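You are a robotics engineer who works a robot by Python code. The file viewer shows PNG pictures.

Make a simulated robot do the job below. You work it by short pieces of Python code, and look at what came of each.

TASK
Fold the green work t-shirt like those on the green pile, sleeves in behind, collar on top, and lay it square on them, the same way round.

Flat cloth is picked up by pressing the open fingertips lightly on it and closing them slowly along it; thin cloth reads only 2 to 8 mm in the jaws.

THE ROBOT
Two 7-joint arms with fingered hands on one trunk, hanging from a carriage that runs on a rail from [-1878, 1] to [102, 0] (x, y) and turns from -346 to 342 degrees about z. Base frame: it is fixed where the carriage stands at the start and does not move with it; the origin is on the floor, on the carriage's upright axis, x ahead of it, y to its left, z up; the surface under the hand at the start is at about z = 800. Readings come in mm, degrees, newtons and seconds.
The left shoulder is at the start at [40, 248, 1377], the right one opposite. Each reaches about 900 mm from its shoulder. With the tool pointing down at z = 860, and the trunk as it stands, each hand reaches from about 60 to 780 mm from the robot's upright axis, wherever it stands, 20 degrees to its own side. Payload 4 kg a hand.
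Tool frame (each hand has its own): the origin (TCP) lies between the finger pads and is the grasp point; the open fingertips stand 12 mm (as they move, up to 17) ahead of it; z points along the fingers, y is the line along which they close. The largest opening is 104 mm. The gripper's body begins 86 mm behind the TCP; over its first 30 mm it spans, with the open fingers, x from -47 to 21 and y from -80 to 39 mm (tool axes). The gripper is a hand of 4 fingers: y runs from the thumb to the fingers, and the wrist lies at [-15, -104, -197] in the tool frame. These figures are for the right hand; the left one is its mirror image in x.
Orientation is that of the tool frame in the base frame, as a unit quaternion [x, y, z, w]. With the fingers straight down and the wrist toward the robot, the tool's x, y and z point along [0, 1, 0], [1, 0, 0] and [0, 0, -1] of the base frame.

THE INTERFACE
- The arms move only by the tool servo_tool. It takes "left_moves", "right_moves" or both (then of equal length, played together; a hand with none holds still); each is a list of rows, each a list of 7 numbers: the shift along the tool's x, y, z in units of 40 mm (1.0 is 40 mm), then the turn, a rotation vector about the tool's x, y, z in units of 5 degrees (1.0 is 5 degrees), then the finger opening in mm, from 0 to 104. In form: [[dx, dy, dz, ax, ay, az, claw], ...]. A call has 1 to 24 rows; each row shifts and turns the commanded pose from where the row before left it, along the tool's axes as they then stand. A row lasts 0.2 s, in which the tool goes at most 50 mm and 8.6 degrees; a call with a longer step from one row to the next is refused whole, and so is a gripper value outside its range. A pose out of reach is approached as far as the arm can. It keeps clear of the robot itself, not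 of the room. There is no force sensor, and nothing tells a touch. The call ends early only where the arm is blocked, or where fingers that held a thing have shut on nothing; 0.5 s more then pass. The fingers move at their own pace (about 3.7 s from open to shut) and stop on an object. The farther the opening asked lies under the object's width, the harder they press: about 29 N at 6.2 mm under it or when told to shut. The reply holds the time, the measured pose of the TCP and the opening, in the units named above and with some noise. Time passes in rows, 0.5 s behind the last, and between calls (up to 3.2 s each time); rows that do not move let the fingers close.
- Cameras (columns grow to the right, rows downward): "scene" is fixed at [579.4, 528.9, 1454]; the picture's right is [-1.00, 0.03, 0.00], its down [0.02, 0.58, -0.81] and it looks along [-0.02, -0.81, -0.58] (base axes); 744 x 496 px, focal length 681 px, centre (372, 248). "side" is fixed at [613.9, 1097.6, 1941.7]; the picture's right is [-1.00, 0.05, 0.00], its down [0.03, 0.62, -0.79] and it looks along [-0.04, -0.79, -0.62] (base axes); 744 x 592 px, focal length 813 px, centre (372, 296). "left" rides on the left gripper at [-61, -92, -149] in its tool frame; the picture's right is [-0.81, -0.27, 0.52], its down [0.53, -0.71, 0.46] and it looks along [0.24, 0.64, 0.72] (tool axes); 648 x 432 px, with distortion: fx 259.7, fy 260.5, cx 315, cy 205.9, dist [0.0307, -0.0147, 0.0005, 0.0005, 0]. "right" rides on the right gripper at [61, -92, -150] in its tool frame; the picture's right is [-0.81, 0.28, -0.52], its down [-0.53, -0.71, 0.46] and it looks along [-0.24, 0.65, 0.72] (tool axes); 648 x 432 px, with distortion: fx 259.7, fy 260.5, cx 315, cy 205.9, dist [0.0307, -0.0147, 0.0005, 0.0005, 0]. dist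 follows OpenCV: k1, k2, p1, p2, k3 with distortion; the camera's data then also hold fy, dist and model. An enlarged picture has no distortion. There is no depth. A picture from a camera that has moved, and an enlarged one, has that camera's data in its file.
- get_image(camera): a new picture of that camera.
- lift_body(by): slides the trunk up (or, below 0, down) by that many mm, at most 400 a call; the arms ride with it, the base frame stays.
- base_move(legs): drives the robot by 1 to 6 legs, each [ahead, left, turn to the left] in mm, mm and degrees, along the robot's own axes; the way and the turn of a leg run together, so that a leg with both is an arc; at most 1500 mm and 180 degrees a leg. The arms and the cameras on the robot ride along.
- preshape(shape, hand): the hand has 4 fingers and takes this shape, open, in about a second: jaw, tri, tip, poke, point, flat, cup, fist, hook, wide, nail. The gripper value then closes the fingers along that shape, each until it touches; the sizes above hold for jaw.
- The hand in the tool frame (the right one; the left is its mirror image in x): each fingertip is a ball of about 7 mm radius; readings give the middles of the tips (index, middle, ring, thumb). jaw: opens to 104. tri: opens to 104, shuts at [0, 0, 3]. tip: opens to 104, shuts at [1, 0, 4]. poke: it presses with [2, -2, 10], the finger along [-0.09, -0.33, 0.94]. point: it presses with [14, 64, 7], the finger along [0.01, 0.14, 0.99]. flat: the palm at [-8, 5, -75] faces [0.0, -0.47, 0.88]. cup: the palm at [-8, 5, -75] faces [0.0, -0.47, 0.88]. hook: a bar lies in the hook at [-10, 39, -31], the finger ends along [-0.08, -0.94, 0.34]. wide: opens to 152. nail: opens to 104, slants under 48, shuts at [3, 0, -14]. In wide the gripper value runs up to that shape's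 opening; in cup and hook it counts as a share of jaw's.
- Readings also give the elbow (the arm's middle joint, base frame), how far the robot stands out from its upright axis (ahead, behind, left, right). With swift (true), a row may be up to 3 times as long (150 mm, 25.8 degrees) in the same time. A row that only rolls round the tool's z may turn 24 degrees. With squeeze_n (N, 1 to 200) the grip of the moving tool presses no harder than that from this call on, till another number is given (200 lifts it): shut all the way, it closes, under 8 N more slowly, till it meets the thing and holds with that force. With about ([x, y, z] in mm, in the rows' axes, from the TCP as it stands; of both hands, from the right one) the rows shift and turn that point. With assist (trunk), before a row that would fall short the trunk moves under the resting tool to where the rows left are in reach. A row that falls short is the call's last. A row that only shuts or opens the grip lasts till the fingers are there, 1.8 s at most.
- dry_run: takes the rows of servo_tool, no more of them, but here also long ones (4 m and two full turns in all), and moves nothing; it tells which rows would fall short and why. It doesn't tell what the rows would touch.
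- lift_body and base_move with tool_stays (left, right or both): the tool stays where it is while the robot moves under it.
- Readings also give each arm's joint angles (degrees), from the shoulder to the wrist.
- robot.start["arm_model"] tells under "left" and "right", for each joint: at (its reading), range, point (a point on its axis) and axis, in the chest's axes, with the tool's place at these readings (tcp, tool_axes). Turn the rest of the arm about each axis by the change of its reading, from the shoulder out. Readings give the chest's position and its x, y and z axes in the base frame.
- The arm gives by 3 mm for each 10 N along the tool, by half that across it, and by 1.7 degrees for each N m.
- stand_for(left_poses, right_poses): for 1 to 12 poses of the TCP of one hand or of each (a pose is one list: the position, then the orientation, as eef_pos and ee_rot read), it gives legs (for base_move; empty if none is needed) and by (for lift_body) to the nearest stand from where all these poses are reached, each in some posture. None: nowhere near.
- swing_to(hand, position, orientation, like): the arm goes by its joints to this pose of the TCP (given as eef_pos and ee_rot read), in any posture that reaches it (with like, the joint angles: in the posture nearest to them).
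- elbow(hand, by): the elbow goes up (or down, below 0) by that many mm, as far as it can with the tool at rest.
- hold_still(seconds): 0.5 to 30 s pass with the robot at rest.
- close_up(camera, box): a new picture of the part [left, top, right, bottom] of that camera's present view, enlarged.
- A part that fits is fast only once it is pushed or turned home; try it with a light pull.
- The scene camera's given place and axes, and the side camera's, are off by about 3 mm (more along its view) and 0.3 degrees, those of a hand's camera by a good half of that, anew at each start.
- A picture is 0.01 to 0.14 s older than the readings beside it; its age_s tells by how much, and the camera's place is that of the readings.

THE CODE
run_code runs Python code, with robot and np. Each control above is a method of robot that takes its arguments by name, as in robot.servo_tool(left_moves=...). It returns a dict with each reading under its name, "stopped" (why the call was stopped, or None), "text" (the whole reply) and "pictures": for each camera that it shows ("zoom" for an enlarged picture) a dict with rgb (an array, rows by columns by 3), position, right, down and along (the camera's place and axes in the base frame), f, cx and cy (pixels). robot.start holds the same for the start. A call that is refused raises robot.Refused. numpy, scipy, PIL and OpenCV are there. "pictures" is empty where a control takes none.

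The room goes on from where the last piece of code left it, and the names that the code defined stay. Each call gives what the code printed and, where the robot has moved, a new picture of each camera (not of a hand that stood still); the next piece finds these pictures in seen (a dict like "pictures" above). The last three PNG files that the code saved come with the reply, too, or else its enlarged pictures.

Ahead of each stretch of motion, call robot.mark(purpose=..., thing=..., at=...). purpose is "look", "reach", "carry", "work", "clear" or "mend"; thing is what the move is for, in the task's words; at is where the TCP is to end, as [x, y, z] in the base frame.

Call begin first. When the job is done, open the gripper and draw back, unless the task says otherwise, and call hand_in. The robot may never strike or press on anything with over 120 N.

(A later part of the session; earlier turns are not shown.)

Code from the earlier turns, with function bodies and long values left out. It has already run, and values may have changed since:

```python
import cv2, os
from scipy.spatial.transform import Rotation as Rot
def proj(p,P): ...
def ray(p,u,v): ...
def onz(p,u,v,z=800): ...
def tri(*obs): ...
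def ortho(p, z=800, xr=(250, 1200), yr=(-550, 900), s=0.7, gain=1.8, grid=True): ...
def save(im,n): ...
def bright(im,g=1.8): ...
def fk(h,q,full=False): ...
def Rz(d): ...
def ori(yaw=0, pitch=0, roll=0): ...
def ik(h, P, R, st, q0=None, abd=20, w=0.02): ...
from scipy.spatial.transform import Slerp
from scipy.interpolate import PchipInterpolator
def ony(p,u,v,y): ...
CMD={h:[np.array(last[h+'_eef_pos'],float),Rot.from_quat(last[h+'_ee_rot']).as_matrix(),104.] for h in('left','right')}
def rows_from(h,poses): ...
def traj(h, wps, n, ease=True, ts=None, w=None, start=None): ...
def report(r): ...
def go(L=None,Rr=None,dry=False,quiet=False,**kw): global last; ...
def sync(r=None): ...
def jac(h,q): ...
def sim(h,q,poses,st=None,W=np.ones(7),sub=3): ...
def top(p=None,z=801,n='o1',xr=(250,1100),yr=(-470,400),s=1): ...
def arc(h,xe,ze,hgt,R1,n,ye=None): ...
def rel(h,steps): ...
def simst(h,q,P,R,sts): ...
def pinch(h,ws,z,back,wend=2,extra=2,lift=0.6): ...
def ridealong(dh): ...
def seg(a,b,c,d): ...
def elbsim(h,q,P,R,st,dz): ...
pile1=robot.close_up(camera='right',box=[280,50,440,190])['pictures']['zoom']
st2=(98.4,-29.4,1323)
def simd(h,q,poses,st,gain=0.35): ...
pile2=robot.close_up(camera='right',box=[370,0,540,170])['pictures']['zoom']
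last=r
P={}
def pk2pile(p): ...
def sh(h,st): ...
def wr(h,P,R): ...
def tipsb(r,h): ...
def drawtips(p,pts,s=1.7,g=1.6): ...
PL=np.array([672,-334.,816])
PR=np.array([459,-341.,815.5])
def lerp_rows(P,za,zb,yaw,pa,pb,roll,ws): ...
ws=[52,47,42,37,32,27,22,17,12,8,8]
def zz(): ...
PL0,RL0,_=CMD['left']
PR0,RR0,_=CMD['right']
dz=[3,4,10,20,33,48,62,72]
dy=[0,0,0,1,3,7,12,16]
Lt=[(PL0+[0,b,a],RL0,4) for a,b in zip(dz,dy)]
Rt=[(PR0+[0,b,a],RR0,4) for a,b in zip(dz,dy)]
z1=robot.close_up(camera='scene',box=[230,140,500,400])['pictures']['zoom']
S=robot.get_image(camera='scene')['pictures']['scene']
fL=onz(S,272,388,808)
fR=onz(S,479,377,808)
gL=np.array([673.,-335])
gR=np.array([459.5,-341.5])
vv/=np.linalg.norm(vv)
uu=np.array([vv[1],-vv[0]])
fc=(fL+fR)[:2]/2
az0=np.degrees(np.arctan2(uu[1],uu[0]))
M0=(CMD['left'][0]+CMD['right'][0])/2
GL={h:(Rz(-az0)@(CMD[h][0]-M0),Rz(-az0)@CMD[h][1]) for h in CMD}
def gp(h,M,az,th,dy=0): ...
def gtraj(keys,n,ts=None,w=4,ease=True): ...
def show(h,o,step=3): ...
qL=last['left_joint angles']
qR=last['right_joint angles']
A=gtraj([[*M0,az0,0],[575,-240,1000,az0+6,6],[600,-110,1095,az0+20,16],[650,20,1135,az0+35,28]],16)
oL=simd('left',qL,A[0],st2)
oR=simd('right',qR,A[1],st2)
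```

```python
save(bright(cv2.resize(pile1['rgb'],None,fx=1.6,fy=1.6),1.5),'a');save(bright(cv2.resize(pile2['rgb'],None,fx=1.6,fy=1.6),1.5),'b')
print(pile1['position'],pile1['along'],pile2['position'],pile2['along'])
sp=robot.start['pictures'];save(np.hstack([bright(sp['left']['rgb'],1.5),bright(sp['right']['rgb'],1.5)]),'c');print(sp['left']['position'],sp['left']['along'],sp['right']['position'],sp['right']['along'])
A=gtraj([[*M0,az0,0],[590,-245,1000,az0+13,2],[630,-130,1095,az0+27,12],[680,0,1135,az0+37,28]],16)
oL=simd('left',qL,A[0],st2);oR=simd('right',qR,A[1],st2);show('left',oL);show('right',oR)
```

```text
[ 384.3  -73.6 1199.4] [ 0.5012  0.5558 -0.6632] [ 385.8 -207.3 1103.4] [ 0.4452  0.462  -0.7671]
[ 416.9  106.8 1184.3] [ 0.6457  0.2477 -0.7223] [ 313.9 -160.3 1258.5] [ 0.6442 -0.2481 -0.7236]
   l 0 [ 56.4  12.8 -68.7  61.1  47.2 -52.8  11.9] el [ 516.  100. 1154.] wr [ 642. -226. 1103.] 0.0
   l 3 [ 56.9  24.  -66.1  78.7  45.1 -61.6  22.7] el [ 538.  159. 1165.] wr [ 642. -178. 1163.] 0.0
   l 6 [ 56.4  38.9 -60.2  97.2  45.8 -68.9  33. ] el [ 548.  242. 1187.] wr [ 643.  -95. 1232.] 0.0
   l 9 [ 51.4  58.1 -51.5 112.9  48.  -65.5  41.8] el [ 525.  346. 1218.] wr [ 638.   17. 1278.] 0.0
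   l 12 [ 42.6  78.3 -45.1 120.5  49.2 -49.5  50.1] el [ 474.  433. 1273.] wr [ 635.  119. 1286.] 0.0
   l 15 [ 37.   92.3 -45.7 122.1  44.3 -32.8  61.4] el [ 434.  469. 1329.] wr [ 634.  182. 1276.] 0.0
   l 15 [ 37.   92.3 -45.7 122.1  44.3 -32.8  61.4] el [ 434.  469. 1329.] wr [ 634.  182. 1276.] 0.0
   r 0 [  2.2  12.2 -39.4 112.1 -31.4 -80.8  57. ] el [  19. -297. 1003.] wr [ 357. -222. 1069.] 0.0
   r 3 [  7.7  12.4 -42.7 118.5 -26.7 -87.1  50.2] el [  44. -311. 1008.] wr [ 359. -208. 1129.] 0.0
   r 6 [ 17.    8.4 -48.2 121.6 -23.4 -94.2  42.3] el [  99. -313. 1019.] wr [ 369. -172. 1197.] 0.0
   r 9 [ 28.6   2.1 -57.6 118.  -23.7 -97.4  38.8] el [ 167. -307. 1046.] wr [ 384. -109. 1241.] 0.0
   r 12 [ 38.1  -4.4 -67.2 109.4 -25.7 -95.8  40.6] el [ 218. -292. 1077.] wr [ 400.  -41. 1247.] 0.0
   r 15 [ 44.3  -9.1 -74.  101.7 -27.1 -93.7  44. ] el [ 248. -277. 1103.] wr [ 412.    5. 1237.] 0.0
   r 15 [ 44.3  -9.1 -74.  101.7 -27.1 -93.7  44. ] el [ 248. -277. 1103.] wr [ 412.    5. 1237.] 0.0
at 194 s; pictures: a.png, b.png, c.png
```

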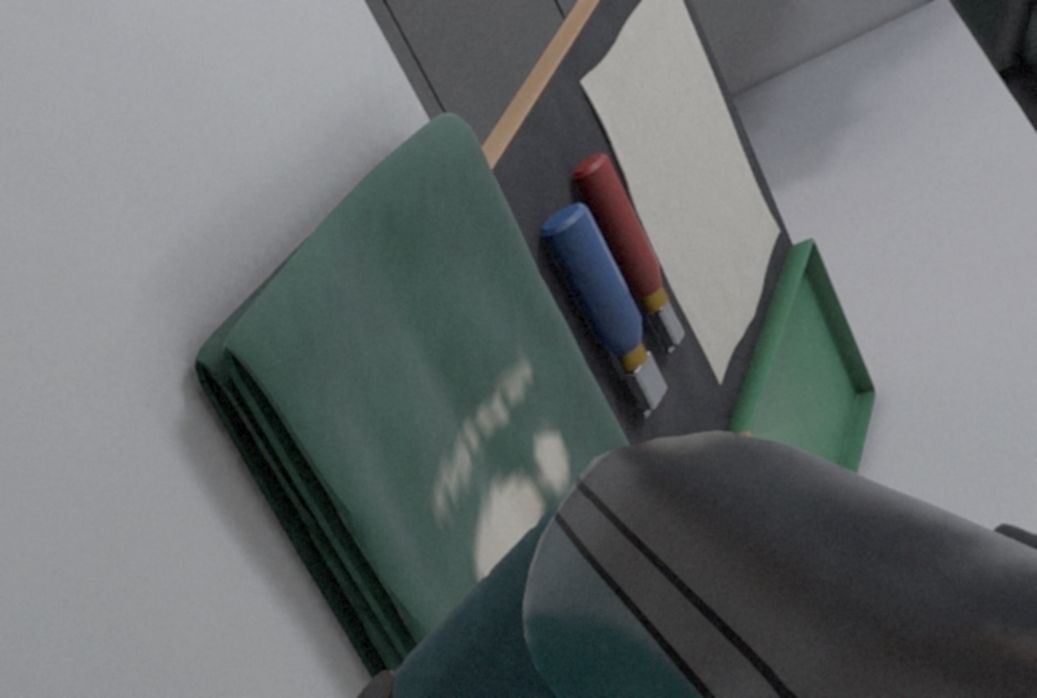

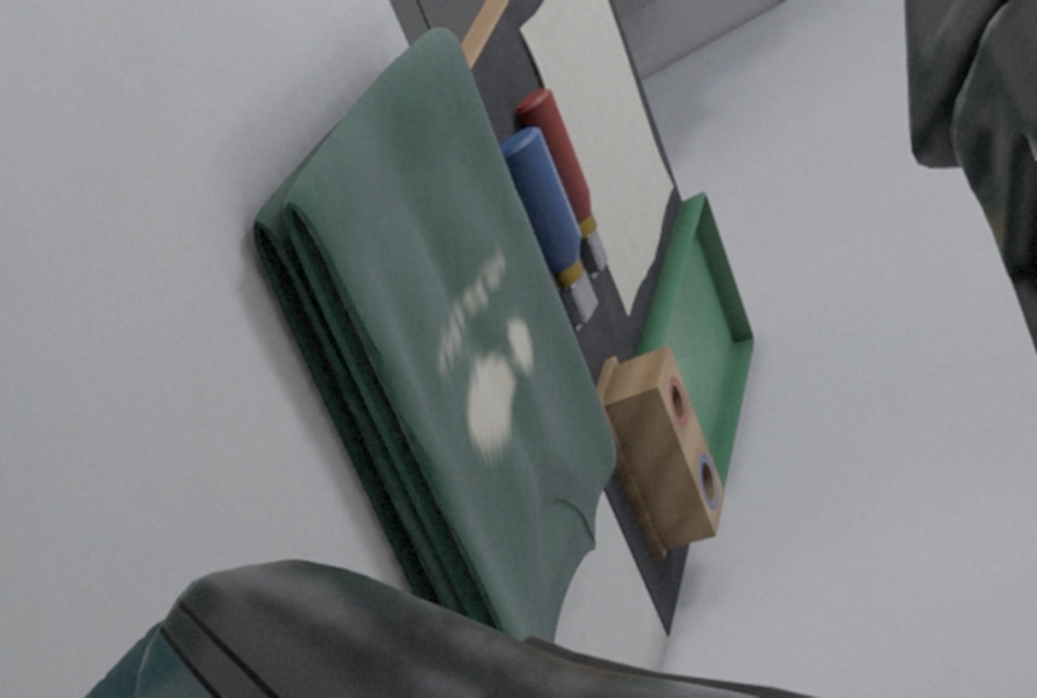

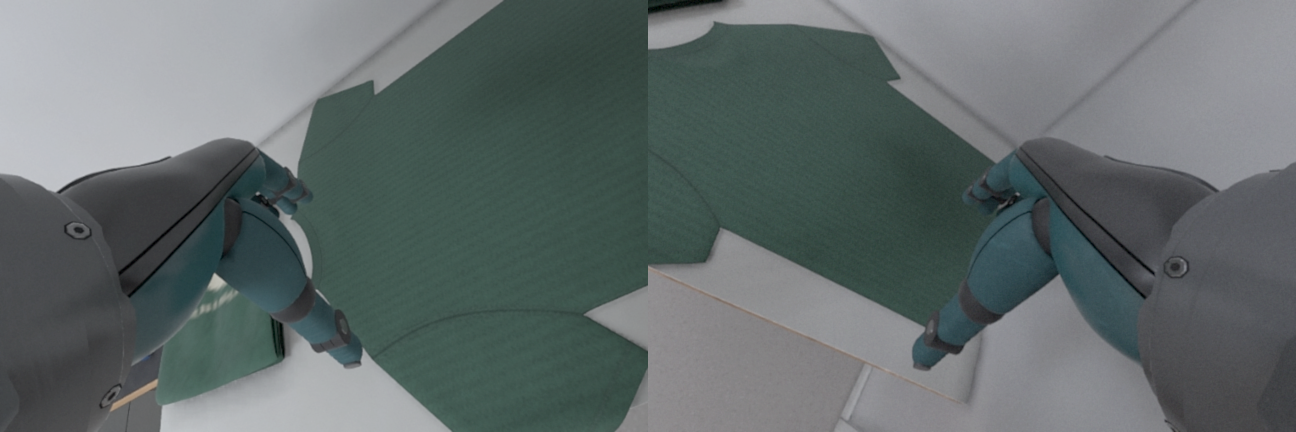

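```python
A=gtraj([[*M0,az0,0],[585,-235,1000,az0+10,3],[640,-105,1098,az0+24,14],[725,45,1138,az0+36.5,32]],18)
oL=simd('left',qL,A[0],st2);oR=simd('right',qR,A[1],st2);show('left',oL);show('right',oR)
hd=17;dh=hd+29.4
Mb=Rz(dh)@(np.array([725,45,1138.])-[99,0,0])+[99,0,0];azb=az0+36.5+dh;print(Mb,azb)
for cz in (1180,1120):
  print('cz',cz)
  C=gtraj([[*Mb,azb,32],[560,497,1090,-4.7,34],[700,486,975,-4.7,32],[812,477,862,-4.7,28]],12)
  for i,(h,o) in enumerate((('left',oL),('right',oR))):
    Pp,Rp=gp(h,Mb,azb,32)
    o2=simst(h,o[-1][0],Pp,Rp,[(98.4,hd,z) for z in np.linspace(1323,cz,8)])
    print(h,o2[-1])
    show(h,simd(h,o2[-1][0],C[i],(98.4,hd,cz)),4)
```

```text
l 0 [ 56.3  12.9 -68.7  61.3  47.4 -52.8  11.5] el [ 516.  101. 1153.] wr [ 641. -225. 1103.] 0.0
   l 3 [ 56.4  24.2 -66.1  78.9  46.2 -60.3  20.2] el [ 537.  161. 1163.] wr [ 641. -176. 1158.] 0.0
   l 6 [ 55.5  39.  -60.4  96.8  47.6 -65.8  28.3] el [ 546.  244. 1183.] wr [ 644.  -93. 1222.] 0.0
   l 9 [ 51.3  57.5 -51.7 110.3  51.6 -62.1  34.8] el [ 526.  344. 1216.] wr [ 651.   18. 1271.] 0.0
   l 12 [ 43.3  76.5 -45.1 115.6  55.8 -46.9  39.8] el [ 479.  427. 1267.] wr [ 660.  124. 1283.] 0.0
   l 15 [ 37.1  90.9 -45.1 114.7  56.  -27.7  46.9] el [ 438.  466. 1323.] wr [ 669.  203. 1275.] 0.0
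   l 17 [ 35.9  95.4 -47.5 113.1  52.4 -19.4  52.8] el [ 425.  474. 1342.] wr [ 674.  235. 1267.] 0.0
   r 0 [  2.1  12.  -39.6 112.1 -31.9 -81.1  57.4] el [  18. -295. 1003.] wr [ 357. -219. 1069.] 0.0
   r 3 [  6.8  11.2 -44.1 118.1 -30.2 -88.7  52.4] el [  43. -302. 1005.] wr [ 357. -194. 1124.] 0.0
   r 6 [ 14.9   6.2 -50.6 120.7 -30.1 -96.6  45.5] el [  95. -296. 1014.] wr [ 365. -149. 1187.] 0.0
   r 9 [  26.5   -1.7  -59.1  115.4  -30.4 -100.3   41. ] el [ 167. -282. 1040.] wr [ 386.  -84. 1234.] 0.0
   r 12 [ 37.   -9.1 -67.3 104.2 -29.9 -97.8  42.2] el [ 224. -265. 1078.] wr [ 413.  -18. 1244.] 0.0
   r 15 [ 45.9 -15.6 -74.1  91.8 -28.7 -93.1  46.3] el [ 264. -246. 1117.] wr [ 440.   36. 1236.] 0.0
   r 17 [ 50.  -18.5 -77.6  85.5 -27.8 -90.6  49.2] el [ 279. -235. 1136.] wr [ 452.   58. 1228.] 0.0
[ 498.11410061  484.36446473 1138.        ] -4.658407882726586
cz 1180
left (array([ 42.5,  95.5, -31.4, 112. ,  79.5, -38.1,  31.9]), array([ -22.,  562., 1209.]), array([ 325.,  579., 1267.]), 0.0)
   l 0 [ 41.8  92.  -31.3 110.1  76.5 -38.1  32. ] el [  -9.  566. 1194.] wr [ 338.  583. 1254.] 0.0
   l 4 [ 46.   64.1 -35.3  92.1  58.  -40.8  27. ] el [ 106.  559. 1088.] wr [ 450.  588. 1162.] 0.0
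   l 8 [ 57.8  35.7 -44.3  53.5  54.7 -32.1  10.5] el [ 248.  485. 1052.] wr [ 590.  576. 1053.] 0.0
   l 11 [ 71.1  12.6 -43.7   7.4  79.4 -23.8 -29.1] el [ 347.  388. 1097.] wr [644. 550. 995.] 30.8
right (array([ 60.8, -25.5, -65.3,  87.4, -21.9, -97.6,  36.6]), array([ 401.,    5., 1054.]), array([ 301.,  296., 1228.]), 0.0)
   r 0 [ 63.1 -23.4 -67.4  85.8 -19.1 -95.9  39.8] el [ 413.   -1. 1061.] wr [ 314.  300. 1215.] 0.0
   r 4 [ 67.  -13.4 -75.7  74.3 -12.  -78.8  52.7] el [ 453.  -42. 1066.] wr [ 426.  305. 1123.] 0.0
   r 8 [ 67.1 -14.5 -81.3  44.2 -11.  -51.4  64.5] el [ 449.  -37. 1065.] wr [ 564.  293. 1014.] 0.0
   r 11 [ 62.8  -3.8 -77.4  55.5 -10.9 -51.2  60.2] el [ 471.  -92. 1039.] wr [590. 237. 997.] 68.3
cz 1120
left (array([ 47.1,  88.6, -23.3, 108.5,  81. , -51.9,  27.8]), array([   2.,  569., 1127.]), array([ 325.,  579., 1267.]), 0.0)
   l 0 [ 46.8  85.6 -23.8 106.9  78.2 -51.3  27.6] el [  14.  571. 1115.] wr [ 338.  583. 1254.] 0.0
   l 4 [ 51.3  62.2 -31.7  91.7  60.1 -49.3  24.2] el [ 122.  559. 1037.] wr [ 450.  588. 1162.] 0.0
   l 8 [ 60.7  36.7 -41.1  57.6  52.6 -39.4  12.1] el [ 250.  492. 1007.] wr [ 590.  576. 1053.] 0.0
   l 11 [ 72.7  17.7 -40.2  17.7  64.3 -29.5 -14.7] el [ 335.  415. 1049.] wr [ 649.  571. 1003.] 0.0
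right (array([ 66.8, -29.2, -59.2,  85. , -19.8, -99.5,  32. ]), array([ 400.,   22., 1028.]), array([ 301.,  296., 1228.]), 0.0)
   r 0 [ 69.6 -26.3 -61.9  83.8 -15.8 -98.   35.8] el [ 415.   13. 1036.] wr [ 314.  300. 1215.] 0.0
   r 4 [ 73.3 -14.1 -72.8  75.2  -6.3 -81.5  49.3] el [ 462.  -36. 1040.] wr [ 426.  305. 1123.] 0.0
   r 8 [ 72.1 -12.  -79.8  50.9  -4.2 -56.   59. ] el [ 465.  -46. 1029.] wr [ 564.  293. 1014.] 0.0
   r 11 [ 72.4 -23.4 -82.2  19.1  -4.1 -35.7  63.8] el [ 425.    4. 1038.] wr [621. 288. 964.] 0.0
at 194 s; pictures: none, as the robot has not moved
```

```python
def gt2(keys,oris,n,ts=None,w=4,ease=True):
    # keys: [x,y,z,az]; oris: {'left':[R..],'right':[R..]} one for each key
    K=np.array(keys,float)
    if ts is None:
        d=np.linalg.norm(np.diff(K[:,:3],axis=0),axis=1)+2*np.abs(np.diff(K[:,3]))+1e-3;ts=np.r_[0,np.cumsum(d)]/d.sum()
    s=np.arange(1,n+1)/n
    if ease:s=0.4*s+0.6*(0.5-0.5*np.cos(np.pi*s))
    s=np.clip(s,0,ts[-1]);V=PchipInterpolator(ts,K)(s);out=[]
    for h in('left','right'):
        Rs=Slerp(ts,Rot.from_matrix(oris[h]))(s).as_matrix()
        out.append([(v[:3]+Rz(v[3])@GL[h][0],R,w) for v,R in zip(V,Rs)])
    return out
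A=gt2([[*M0,az0],[585,-240,1000,az0+9],[642,-115,1098,az0+22],[731,25,1140,-53.1]],
 {'left':[CMD['left'][1],ori(-56,1,2),ori(-42,13,3),ori(-28,30,3)],'right':[CMD['right'][1],ori(-37,15,-2),ori(-22,24,-1),ori(-8,36,0)]},18)
oL=simd('left',qL,A[0],st2);oR=simd('right',qR,A[1],st2);show('left',oL);show('right',oR)
go(*A,dry=True)
hd=19;dh=hd+29.4;c0=np.array([99.,0,0])
for cz in (1180,1140):
  print('cz',cz)
  Mb=Rz(dh)@(np.array([731,25,1140.])-c0)+c0
  C=gt2([[*Mb,-4.7],[560,497,1090,-4.7],[700,486,975,-4.7],[801,477,858,-4.7]],{'left':[Rz(dh)@A[0][-1][1]]*3+[ori(22,30,3)],'right':[Rz(dh)@A[1][-1][1]]*3+[ori(42,33,0)]},12)
  for i,(h,o) in enumerate((('left',oL),('right',oR))):
    Pp,Rp=Rz(dh)@(A[i][-1][0]-c0)+c0,Rz(dh)@A[i][-1][1]
    o2=simst(h,o[-1][0],Pp,Rp,[(98.4,hd,z) for z in np.linspace(1323,cz,8)])
    print(h,o2[-1])
    show(h,simd(h,o2[-1][0],C[i],(98.4,hd,cz)),4)
```

```text
l 0 [ 56.2  13.  -68.7  61.4  47.1 -52.3  11.6] el [ 516.  101. 1153.] wr [ 641. -225. 1101.] 0.0
   l 3 [ 55.9  24.  -66.4  79.1  44.5 -58.3  20.6] el [ 535.  161. 1161.] wr [ 637. -177. 1153.] 0.0
   l 6 [ 54.7  38.3 -61.4  97.5  42.9 -63.   29.2] el [ 544.  240. 1178.] wr [ 633. -100. 1212.] 0.0
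   l 9 [ 51.5  55.3 -54.3 111.8  41.8 -61.6  37.2] el [ 529.  333. 1209.] wr [ 632.   -1. 1259.] 0.0
   l 12 [ 44.8  72.2 -48.3 118.7  37.7 -51.4  46.5] el [ 490.  411. 1251.] wr [ 635.   89. 1271.] 0.0
   l 15 [ 38.5  84.5 -45.9 119.   29.4 -39.8  59.5] el [ 456.  452. 1295.] wr [ 645.  155. 1265.] 0.0
   l 17 [ 36.3  88.7 -46.1 117.9  23.2 -35.1  67.6] el [ 444.  462. 1312.] wr [ 652.  181. 1259.] 0.0
   r 0 [  1.9  12.2 -39.6 112.2 -32.  -80.8  57.6] el [  17. -296. 1003.] wr [ 356. -220. 1068.] 0.0
   r 3 [  6.   12.3 -43.7 118.6 -29.9 -86.8  53.1] el [  36. -306. 1006.] wr [ 352. -199. 1120.] 0.0
   r 6 [ 12.8   8.9 -49.1 122.9 -28.3 -92.4  47.3] el [  78. -305. 1011.] wr [ 354. -163. 1180.] 0.0
   r 9 [ 23.1   3.2 -55.9 120.7 -25.6 -93.3  45.3] el [ 140. -300. 1031.] wr [ 369. -118. 1228.] 0.0
   r 12 [ 33.8  -1.2 -62.7 112.9 -21.8 -88.   49.7] el [ 195. -300. 1062.] wr [ 396.  -74. 1242.] 0.0
   r 15 [ 44.   -4.7 -69.  103.2 -18.  -81.   56.8] el [ 240. -301. 1100.] wr [ 429.  -39. 1242.] 0.0
   r 17 [ 49.1  -6.3 -72.5  98.3 -16.  -77.5  61.2] el [ 259. -301. 1121.] wr [ 445.  -25. 1238.] 0.0
left_moves max step 40.0 4.3
right_moves max step 33.8 3.7
every row is in reach
left fingertips at the last pose, as now bent (base frame): [[826.0, 77.0, 1143.0], [833.0, 92.0, 1144.0], [838.0, 109.0, 1145.0], [812.0, 90.0, 1134.0]]
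right fingertips at the last pose, as now bent (base frame): [[660.0, -36.0, 1146.0], [658.0, -52.0, 1146.0], [649.0, -68.0, 1146.0], [642.0, -36.0, 1137.0]]
cz 1180
left (array([ 48.5,  87.4, -34.8, 117.4,  52.1, -48.8,  43.1]), array([ -11.,  567., 1177.]), array([ 331.,  534., 1259.]), 0.0)
   l 0 [ 48.2  84.  -35.3 115.4  49.6 -49.1  42.6] el [   3.  569. 1164.] wr [ 344.  536. 1248.] 0.0
   l 4 [ 50.   60.  -41.5  96.9  33.  -47.5  39.1] el [ 112.  553. 1082.] wr [ 456.  538. 1158.] 0.0
   l 8 [ 55.3  33.7 -47.6  61.5  18.5 -33.1  37.7] el [ 234.  480. 1036.] wr [ 584.  523. 1038.] 0.0
   l 11 [ 62.2  17.7 -49.5  29.9  14.6 -17.8  36.4] el [ 304.  414. 1050.] wr [634. 516. 977.] 0.0
right (array([ 60.4, -13.8, -60.9,  99.3,  -6. , -88. ,  50.6]), array([ 444.,  -34., 1040.]), array([ 347.,  242., 1238.]), 0.0)
   r 0 [ 62.8 -11.  -63.1  98.   -3.3 -85.7  54. ] el [ 457.  -45. 1049.] wr [ 361.  244. 1227.] 0.0
   r 4 [ 65.5  -0.  -70.9  86.5   1.  -65.2  63. ] el [ 491.  -97. 1054.] wr [ 473.  246. 1137.] 0.0
   r 8 [ 65.    0.4 -76.4  59.4   0.4 -37.4  67.8] el [ 489.  -99. 1049.] wr [ 604.  234. 1023.] 0.0
   r 11 [ 65.6  -8.1 -79.1  33.6  -0.1 -19.9  70.2] el [ 468.  -56. 1054.] wr [656. 229. 967.] 0.0
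cz 1140
left (array([ 53. ,  83.9, -31.7, 115.3,  56.5, -55.3,  37.3]), array([   4.,  569., 1130.]), array([ 331.,  534., 1259.]), 0.0)
   l 0 [ 52.7  81.  -32.5 113.6  54.  -55.3  37.1] el [  17.  571. 1120.] wr [ 344.  536. 1248.] 0.0
   l 4 [ 53.7  59.4 -39.9  96.9  36.7 -51.7  35.4] el [ 120.  555. 1051.] wr [ 456.  538. 1158.] 0.0
   l 8 [ 57.7  35.  -46.8  64.5  21.8 -37.3  34.9] el [ 234.  487. 1009.] wr [ 584.  523. 1038.] 0.0
   l 11 [ 62.3  21.4 -48.8  38.9  17.2 -24.6  34.4] el [ 293.  432. 1014.] wr [634. 516. 977.] 0.0
right (array([ 64.4, -16.3, -57.3,  97.7,  -3.6, -90.4,  48.2]), array([ 445.,  -20., 1023.]), array([ 347.,  242., 1238.]), 0.0)
   r 0 [ 67.  -13.  -59.9  96.7  -0.2 -88.   52. ] el [ 460.  -33. 1033.] wr [ 361.  244. 1227.] 0.0
   r 4 [ 69.4  -0.6 -69.1  87.    5.2 -67.7  61. ] el [ 497.  -91. 1036.] wr [ 473.  246. 1137.] 0.0
   r 8 [ 68.    1.5 -75.3  62.9   5.6 -40.7  64. ] el [ 498. -103. 1025.] wr [ 604.  234. 1023.] 0.0
   r 11 [ 68.3  -4.3 -78.8  42.    7.4 -25.3  64.3] el [ 484.  -72. 1027.] wr [656. 229. 967.] 0.0
at 194 s; pictures: scene, side
```

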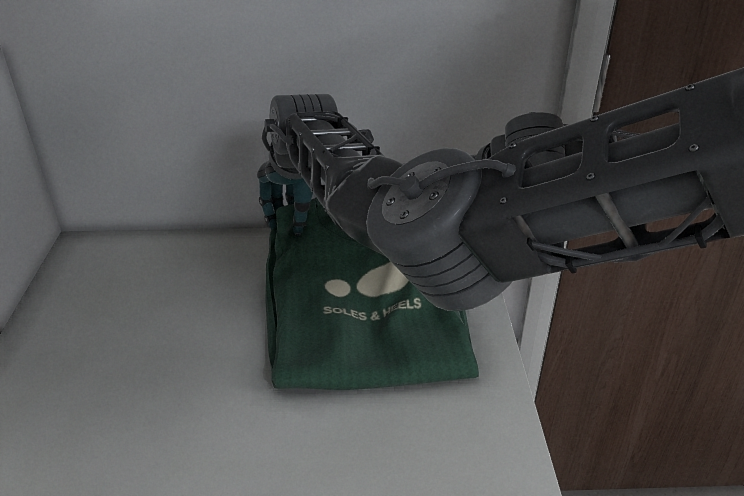

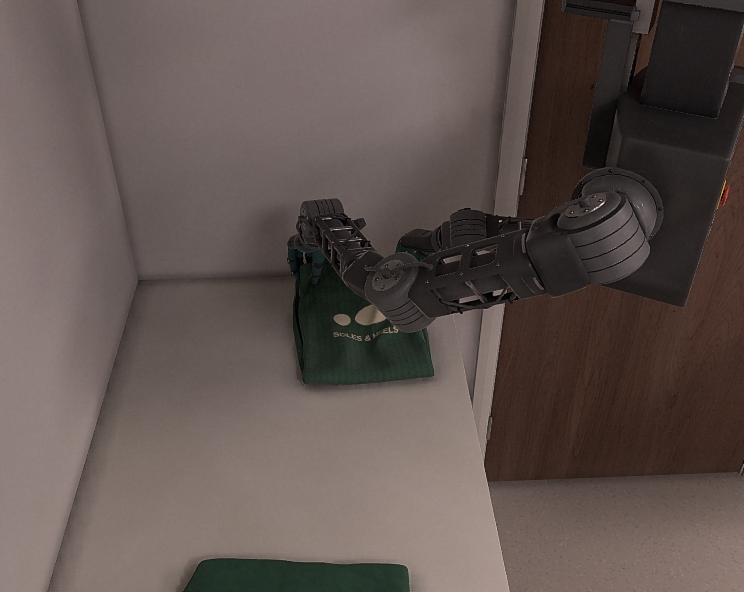

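```python
robot.mark(purpose='carry',thing='green work t-shirt',at=A[0][-1][0].tolist())
r=go(*A)
z1=robot.close_up(camera='side',box=[150,150,500,480])['pictures']['zoom'];save(bright(z1['rgb'],1.8),'c')
```

```text
t 197.7 stopped None chest [98.3, -0.2, 1323.0] [101.8, -1.5, -29.4] out [620.0, 90.0, 640.0, 310.0]
left [ 817.9   87.6 1139.8] d [ 1.1 -0.5 -0.2] dR [0.4 0.2 0.1] w 11.7 elbow [446.1, 461.1, 1309.0] q [36.6, 88.0, -45.9, 117.5, 24.3, -35.7, 66.1]
   tips [[-6.6, 11.7, 3.2], [10.6, 11.6, 2.9], [28.0, 8.1, 0.6], [-0.3, -8.1, 0.6]] z [1142.5, 1143.5, 1144.7, 1135.3]
right [ 645.5  -38.6 1140.1] d [ 0.3 -0.5  0.1] dR [ 0.   0.3 -0.1] w 12.8 elbow [276.0, -321.9, 1152.0] q [56.6, -4.4, -77.8, 98.2, -10.6, -79.4, 68.3]
   tips [[5.2, 14.2, 4.4], [-11.0, 13.8, 2.8], [-27.3, 9.3, 0.2], [3.7, -4.9, 1.0]] z [1144.8, 1145.9, 1145.4, 1136.4]
at 199 s; pictures: scene, right, left, side, c.png
```

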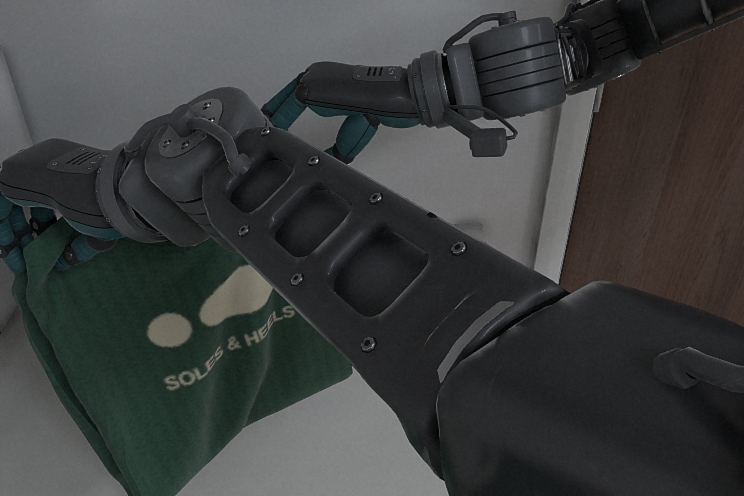

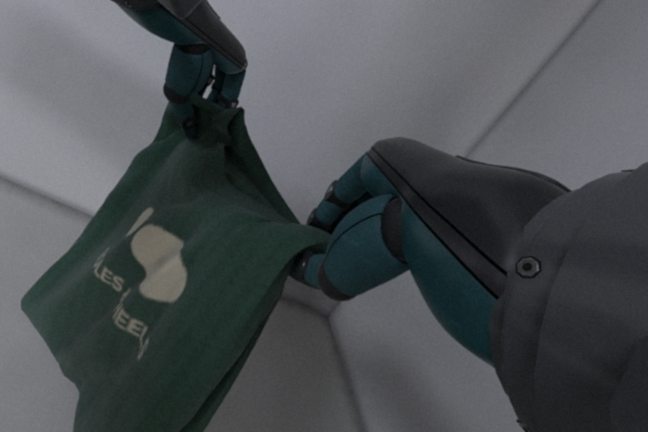

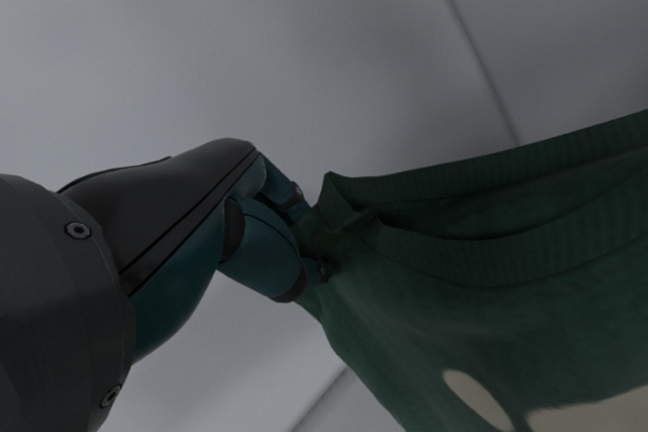

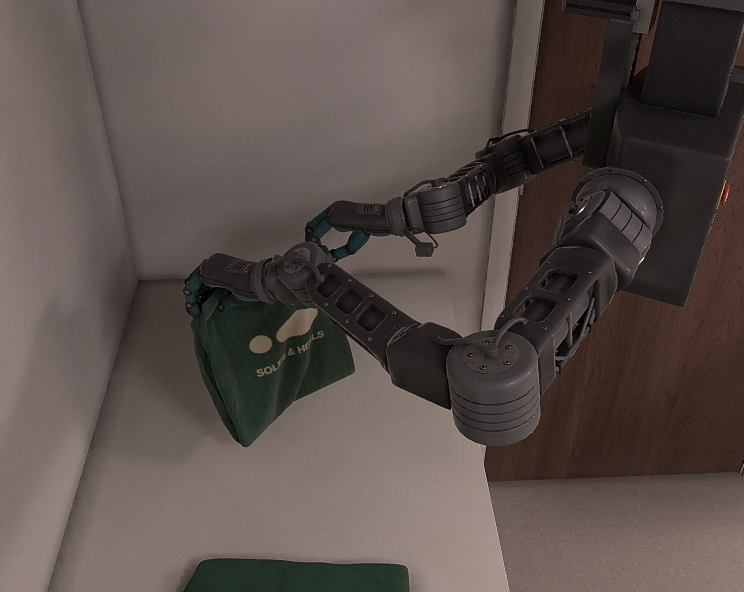

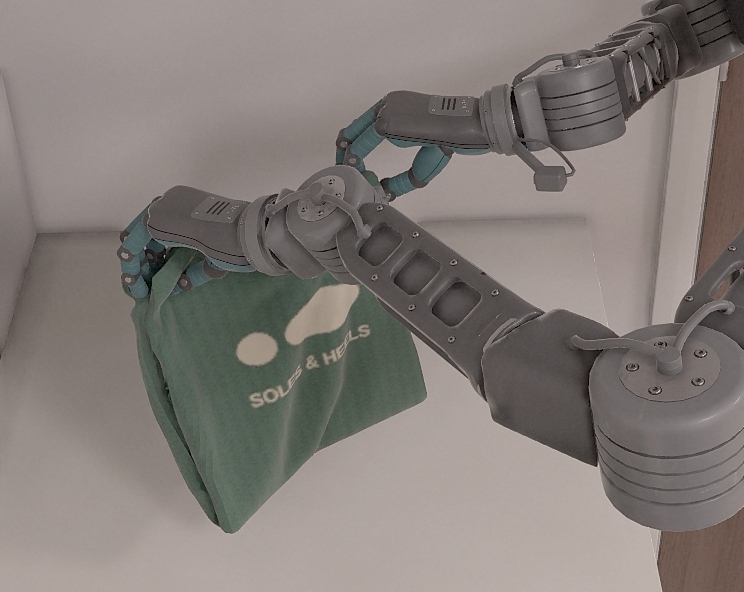

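```python
for c in ['scene','side','left','right']: P[c]=seen[c]
print('L corner',tri((P['side'],244,446),(P['right'],20,303)))
print('R corner',tri((P['side'],355,371),(P['scene'],353,373)))
print('mid',tri((P['side'],295,402),(P['scene'],245,427),(P['right'],78,388)))
Q={c:robot.get_image(camera=c)['pictures'][c] for c in ['scene','side','right']}
save(np.hstack([bright(Q['side']['rgb'][100:532,100:500],1.6),bright(Q['right']['rgb'],1.6)]),'a')
```

```text
L corner (array([786.00293572, 143.2938403 , 868.77739625]), [np.float64(2.8), np.float64(2.8)])
R corner (array([587.98038665, -25.34260375, 878.85721178]), [np.float64(2.8), np.float64(2.8)])
mid (array([702.34533065,  47.46012254, 877.08331669]), [np.float64(0.3), np.float64(2.2), np.float64(2.3)])
at 204 s; pictures: a.png
```

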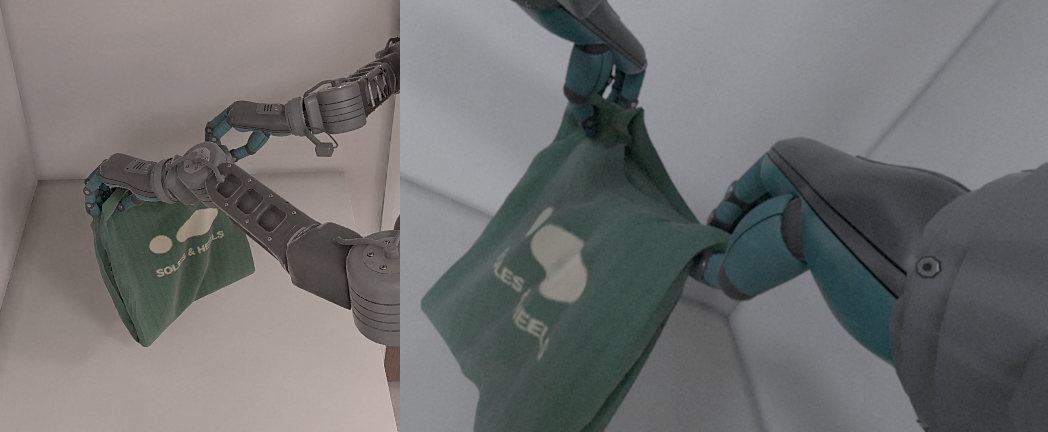

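```python
ra=ridealong(48.4)
robot.mark(purpose='carry',thing='green work t-shirt',at=ra['left'][0].tolist())
r=robot.base_move(legs=[[0,0,48.4]]); last=r; sync(); report(r)
```

```text
t 207.3 stopped None chest [98.3, -0.2, 1323.0] [99.1, -2.8, 19.5] out [620.0, 90.0, 640.0, 310.0]
left [ 507.3  597.7 1140.2] d [0. 0. 0.] dR [0. 0. 0.] w 11.7 elbow [-18.8, 565.1, 1310.2] q [36.4, 88.2, -46.0, 117.7, 23.2, -35.3, 67.3]
   tips [[-6.0, 11.0, 3.4], [10.6, 11.6, 2.9], [28.0, 8.1, 0.6], [0.7, -7.7, 1.0]] z [1142.5, 1144.0, 1145.0, 1135.5]
right [ 488.   385.4 1140.2] d [0. 0. 0.] dR [0. 0. 0.] w 12.6 elbow [457.0, -79.0, 1150.9] q [56.6, -4.3, -77.8, 98.3, -10.6, -79.3, 68.3]
   tips [[5.0, 14.1, 3.4], [-10.7, 11.7, 2.2], [-27.3, 9.3, 0.2], [3.7, -4.9, 1.0]] z [1145.7, 1145.2, 1145.4, 1136.5]
at 208 s; pictures: scene, right, left, side
```

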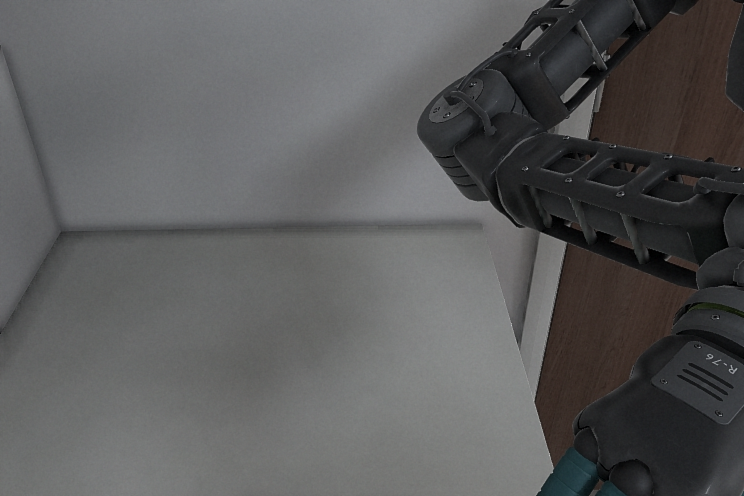

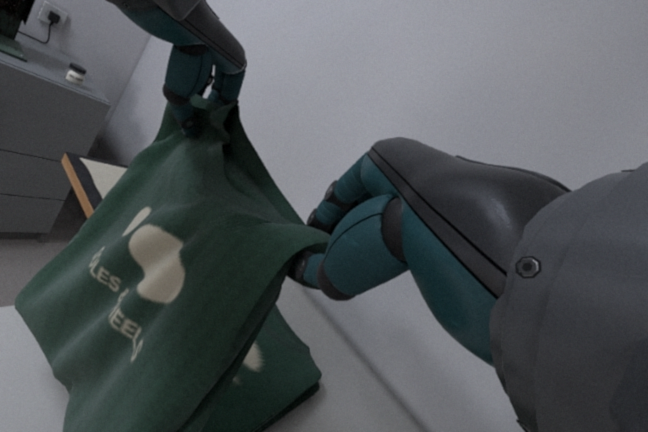

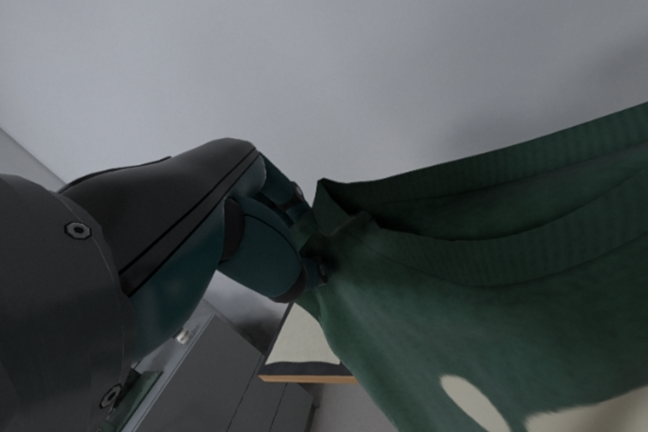

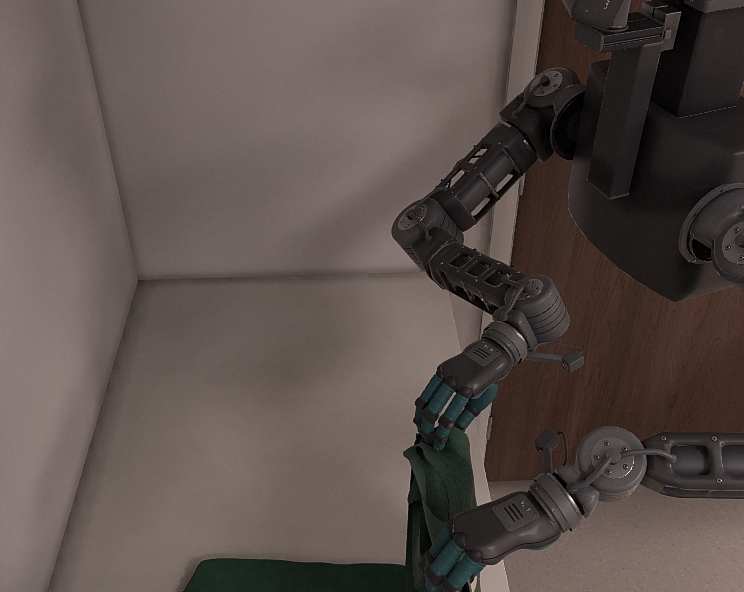

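```python
robot.mark(purpose='carry',thing='green work t-shirt',at=CMD['left'][0].tolist())
r=robot.lift_body(by=-170,tool_stays='both'); last=r; report(r); sync()
for c in ['side','left','right']: P[c]=robot.get_image(camera=c)['pictures'][c]
save(bright(cv2.resize(P['right']['rgb'],None,fx=1.7,fy=1.7,interpolation=cv2.INTER_CUBIC),1.6),'a')
z1=robot.close_up(camera='side',box=[340,400,580,592])['pictures']['zoom'];save(bright(z1['rgb'],1.8),'c')
```

```text
t 211.7 stopped None chest [98.5, -0.2, 1154.4] [99.1, -2.8, 19.5] out [620.0, 90.0, 640.0, 320.0]
left [ 506.7  597.9 1141. ] d [-0.6  0.2  0.8] dR [-0.2 -0.   0.1] w 11.7 elbow [-3.9, 568.0, 1146.9] q [52.3, 84.9, -33.6, 115.9, 55.0, -53.0, 39.4]
   tips [[-6.0, 11.0, 3.4], [10.6, 11.6, 2.9], [28.0, 8.1, 0.6], [0.7, -7.7, 1.0]] z [1143.3, 1144.8, 1145.7, 1136.3]
right [ 487.8  385.6 1140.7] d [-0.2  0.2  0.5] dR [ 0.   0.  -0.1] w 12.6 elbow [469.0, -34.1, 1059.9] q [69.9, -11.8, -62.9, 98.2, 2.3, -90.0, 56.2]
   tips [[5.0, 14.1, 3.4], [-10.7, 11.7, 2.2], [-27.3, 9.3, 0.2], [3.7, -4.9, 1.0]] z [1146.2, 1145.7, 1145.9, 1137.0]
at 212 s; pictures: scene, side, a.png, c.png
```

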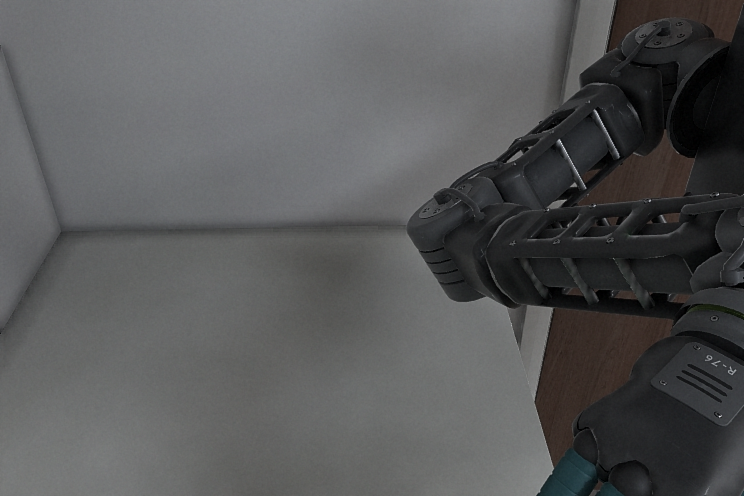

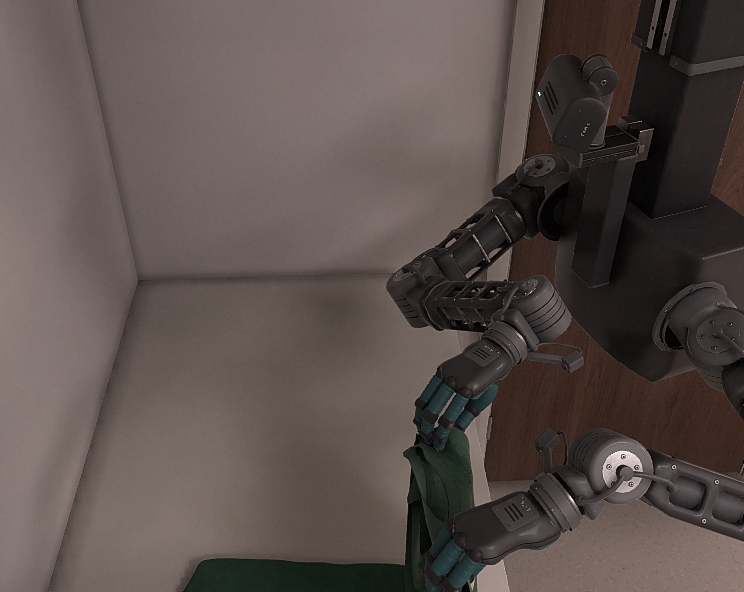

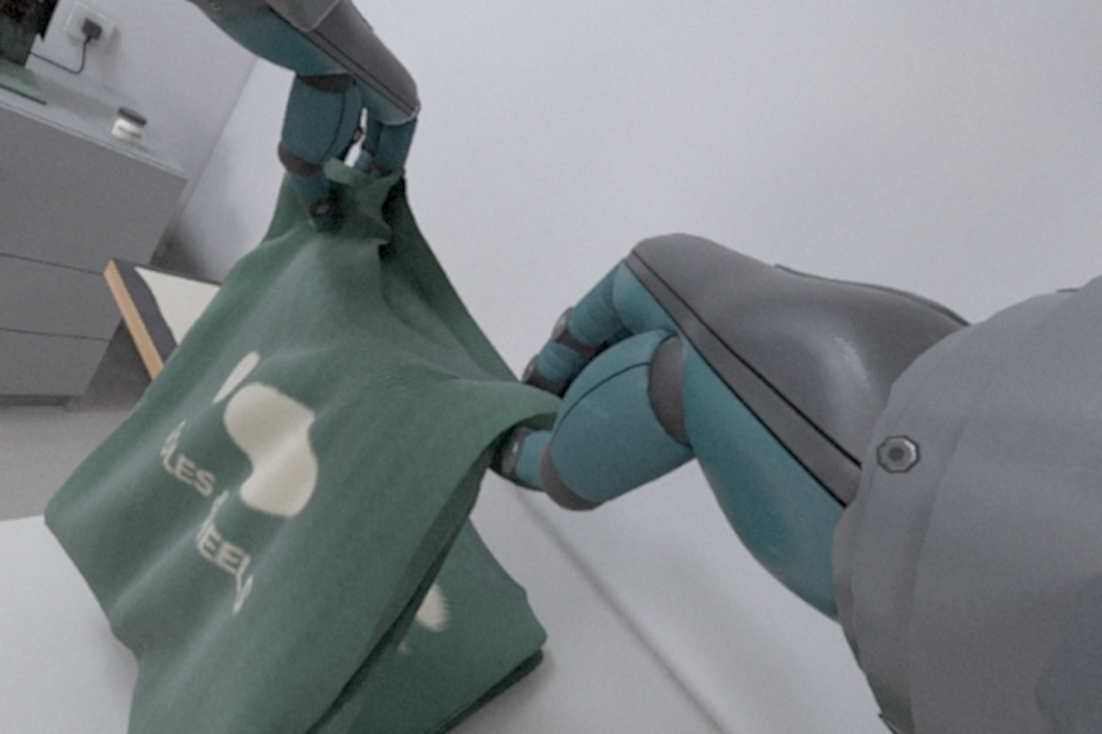

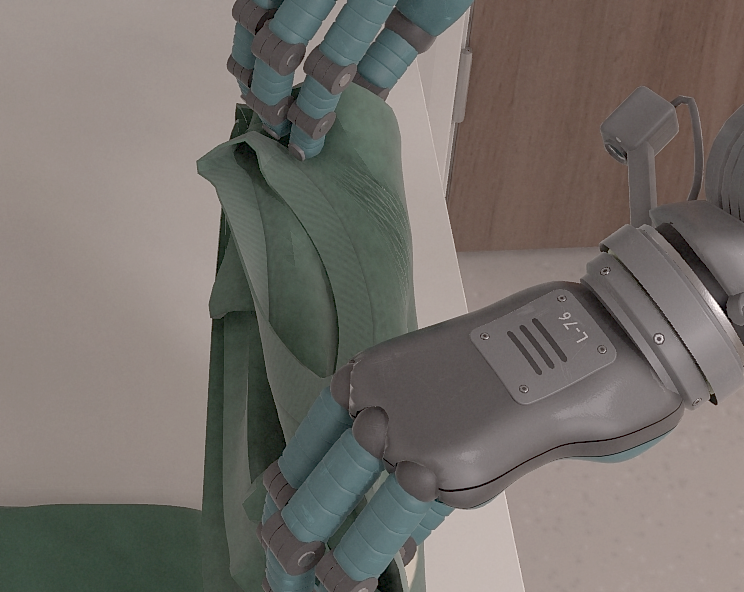

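```python
print(onz(P['right'],26.5,306,869))
U=np.array([np.cos(np.radians(-4.7)),np.sin(np.radians(-4.7)),0]);V=np.array([-U[1],U[0],0]);F=np.array([537.5,499,838.])
def mk(u,v,z): return F+U*u+V*v+[0,0,z]
M1=(CMD['left'][0]+CMD['right'][0])/2;d=CMD['left'][0]-CMD['right'][0];az1=np.degrees(np.arctan2(d[1],d[0]))-90;print(M1,az1,np.linalg.norm(d))
GL={h:(Rz(-az1)@(CMD[h][0]-M1),None) for h in CMD}
CMD['left'][2]=CMD['right'][2]=4
keys=[[*M1,az1],[*mk(15,9,290),-4.7],[*mk(43,12,258),-4.7],[*mk(80,10,215),-4.7],[*mk(135,6,160),-4.7],[*mk(195,2,100),-4.7]]
C=gt2(keys,{'left':[CMD['left'][1]]*2+[ori(21,30,3)]*4,'right':[CMD['right'][1]]*2+[ori(41,34,0)]*4},20,ts=np.array([0,.2,.38,.55,.77,1]))
rr=go(*C,dry=True)
if 'every row' in rr['text']:
    robot.mark(purpose='carry',thing='green work t-shirt onto the green pile',at=C[0][-1][0].tolist())
    r=go(*C)
    z1=robot.close_up(camera='side',box=[160,400,460,592])['pictures']['zoom'];save(bright(z1['rgb'],1.8),'c')
```

```text
[445.99375116 604.34949249 869.        ]
[ 497.25  491.75 1140.85] -5.087343215646399 213.13983672697128
left_moves max step 23.3 0.1
right_moves max step 23.3 0.7
every row is in reach
left fingertips at the last pose, as now bent (base frame): [[754.0, 590.0, 940.0], [748.0, 606.0, 941.0], [737.0, 620.0, 942.0], [735.0, 590.0, 932.0]]
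right fingertips at the last pose, as now bent (base frame): [[731.0, 391.0, 943.0], [741.0, 378.0, 943.0], [749.0, 363.0, 944.0], [719.0, 378.0, 934.0]]
t 216.8 stopped None chest [98.4, -0.3, 1152.6] [99.1, -2.8, 19.5] out [840.0, 90.0, 510.0, 310.0]
left [741.  591.5 937.1] d [ 0.3  0.3 -1.1] dR [ 0.3 -0.1 -0.2] w 11.7 elbow [213.0, 497.8, 1018.1] q [55.6, 38.3, -45.9, 70.1, 22.6, -38.7, 34.9]
   tips [[-6.0, 11.0, 3.4], [10.6, 11.6, 2.9], [28.0, 8.1, 0.6], [0.7, -7.7, 1.0]] z [939.4, 941.0, 942.1, 932.4]
right [724.6 378.6 938.3] d [ 1.3 -0.2  0.4] dR [-0.1 -0.2  0.1] w 12.4 elbow [511.0, -106.0, 1066.0] q [74.0, 3.4, -84.7, 67.0, 8.9, -43.9, 72.7]
   tips [[5.0, 14.1, 3.4], [-10.7, 11.7, 2.2], [-27.3, 9.3, 0.2], [3.7, -4.9, 1.0]] z [943.4, 943.1, 943.5, 934.7]
at 217 s; pictures: scene, right, left, side, c.png
```

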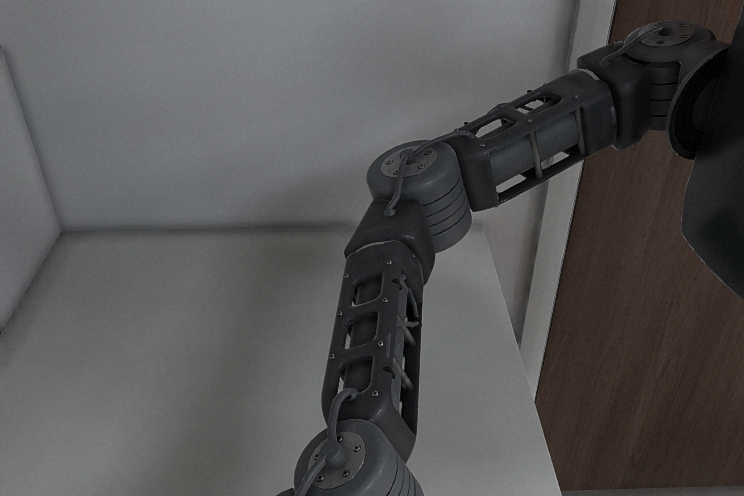

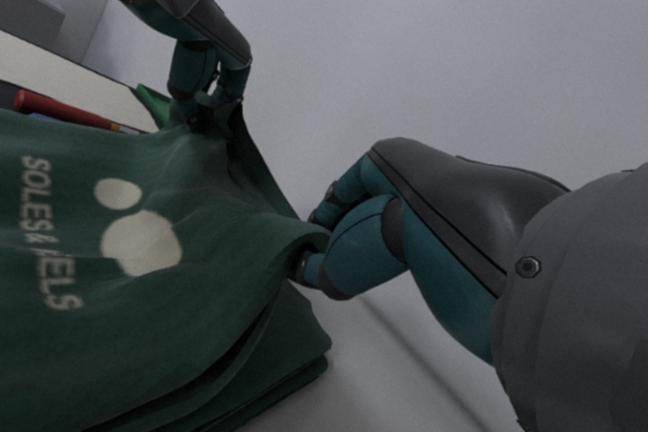

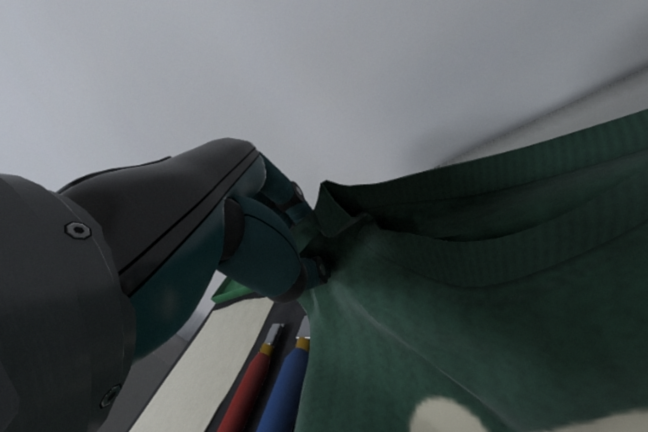

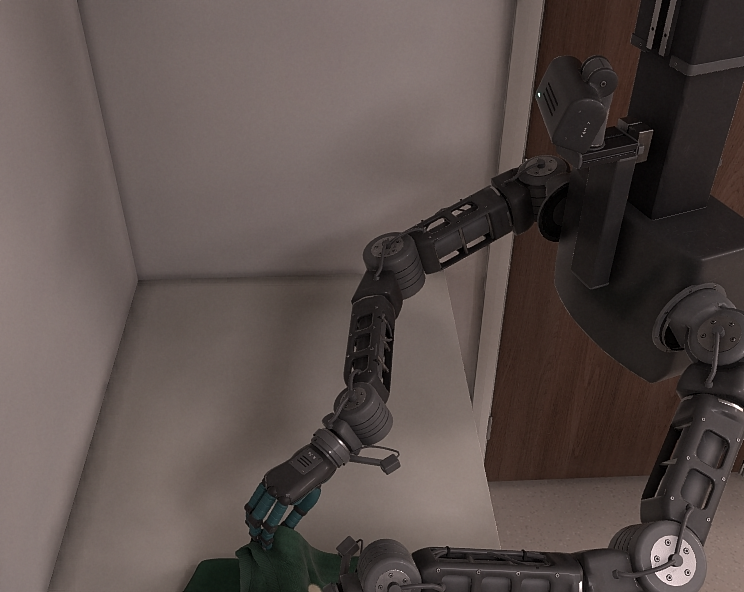

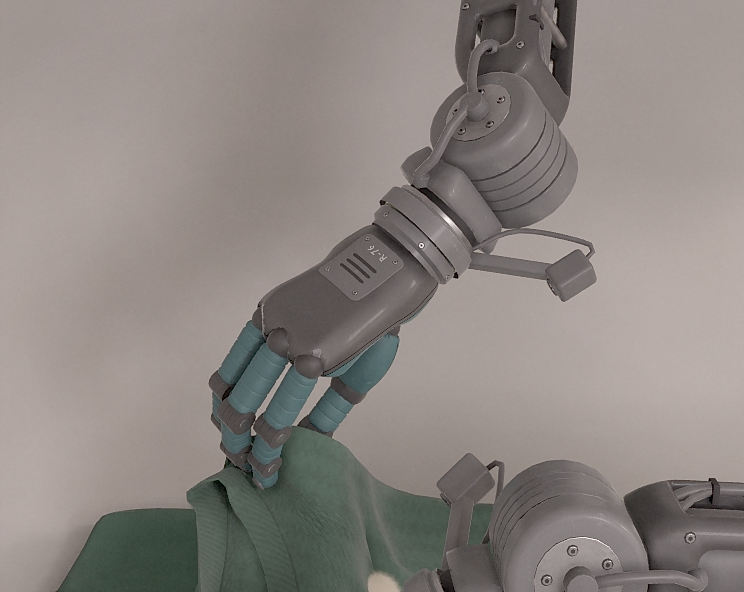

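```python
for c in ['side','left','right']: P[c]=robot.get_image(camera=c)['pictures'][c]
save(bright(cv2.resize(P['right']['rgb'],None,fx=1.7,fy=1.7,interpolation=cv2.INTER_CUBIC),2.0),'a')
save(np.hstack([ortho(pile2,830,(480,920),(300,700),1.5,1.6),ortho(P['right'],845,(480,920),(300,700),1.5,2.0)]),'b')
print(P['right']['position'],P['left']['position'])
z1=robot.close_up(camera='side',box=[340,520,448,592])['pictures']['zoom'];save(bright(z1['rgb'],1.8),'c')
```

```text
[ 562.9  320.3 1010.4] [ 622.5  472.5 1016.4]
at 217 s; pictures: a.png, b.png, c.png
```

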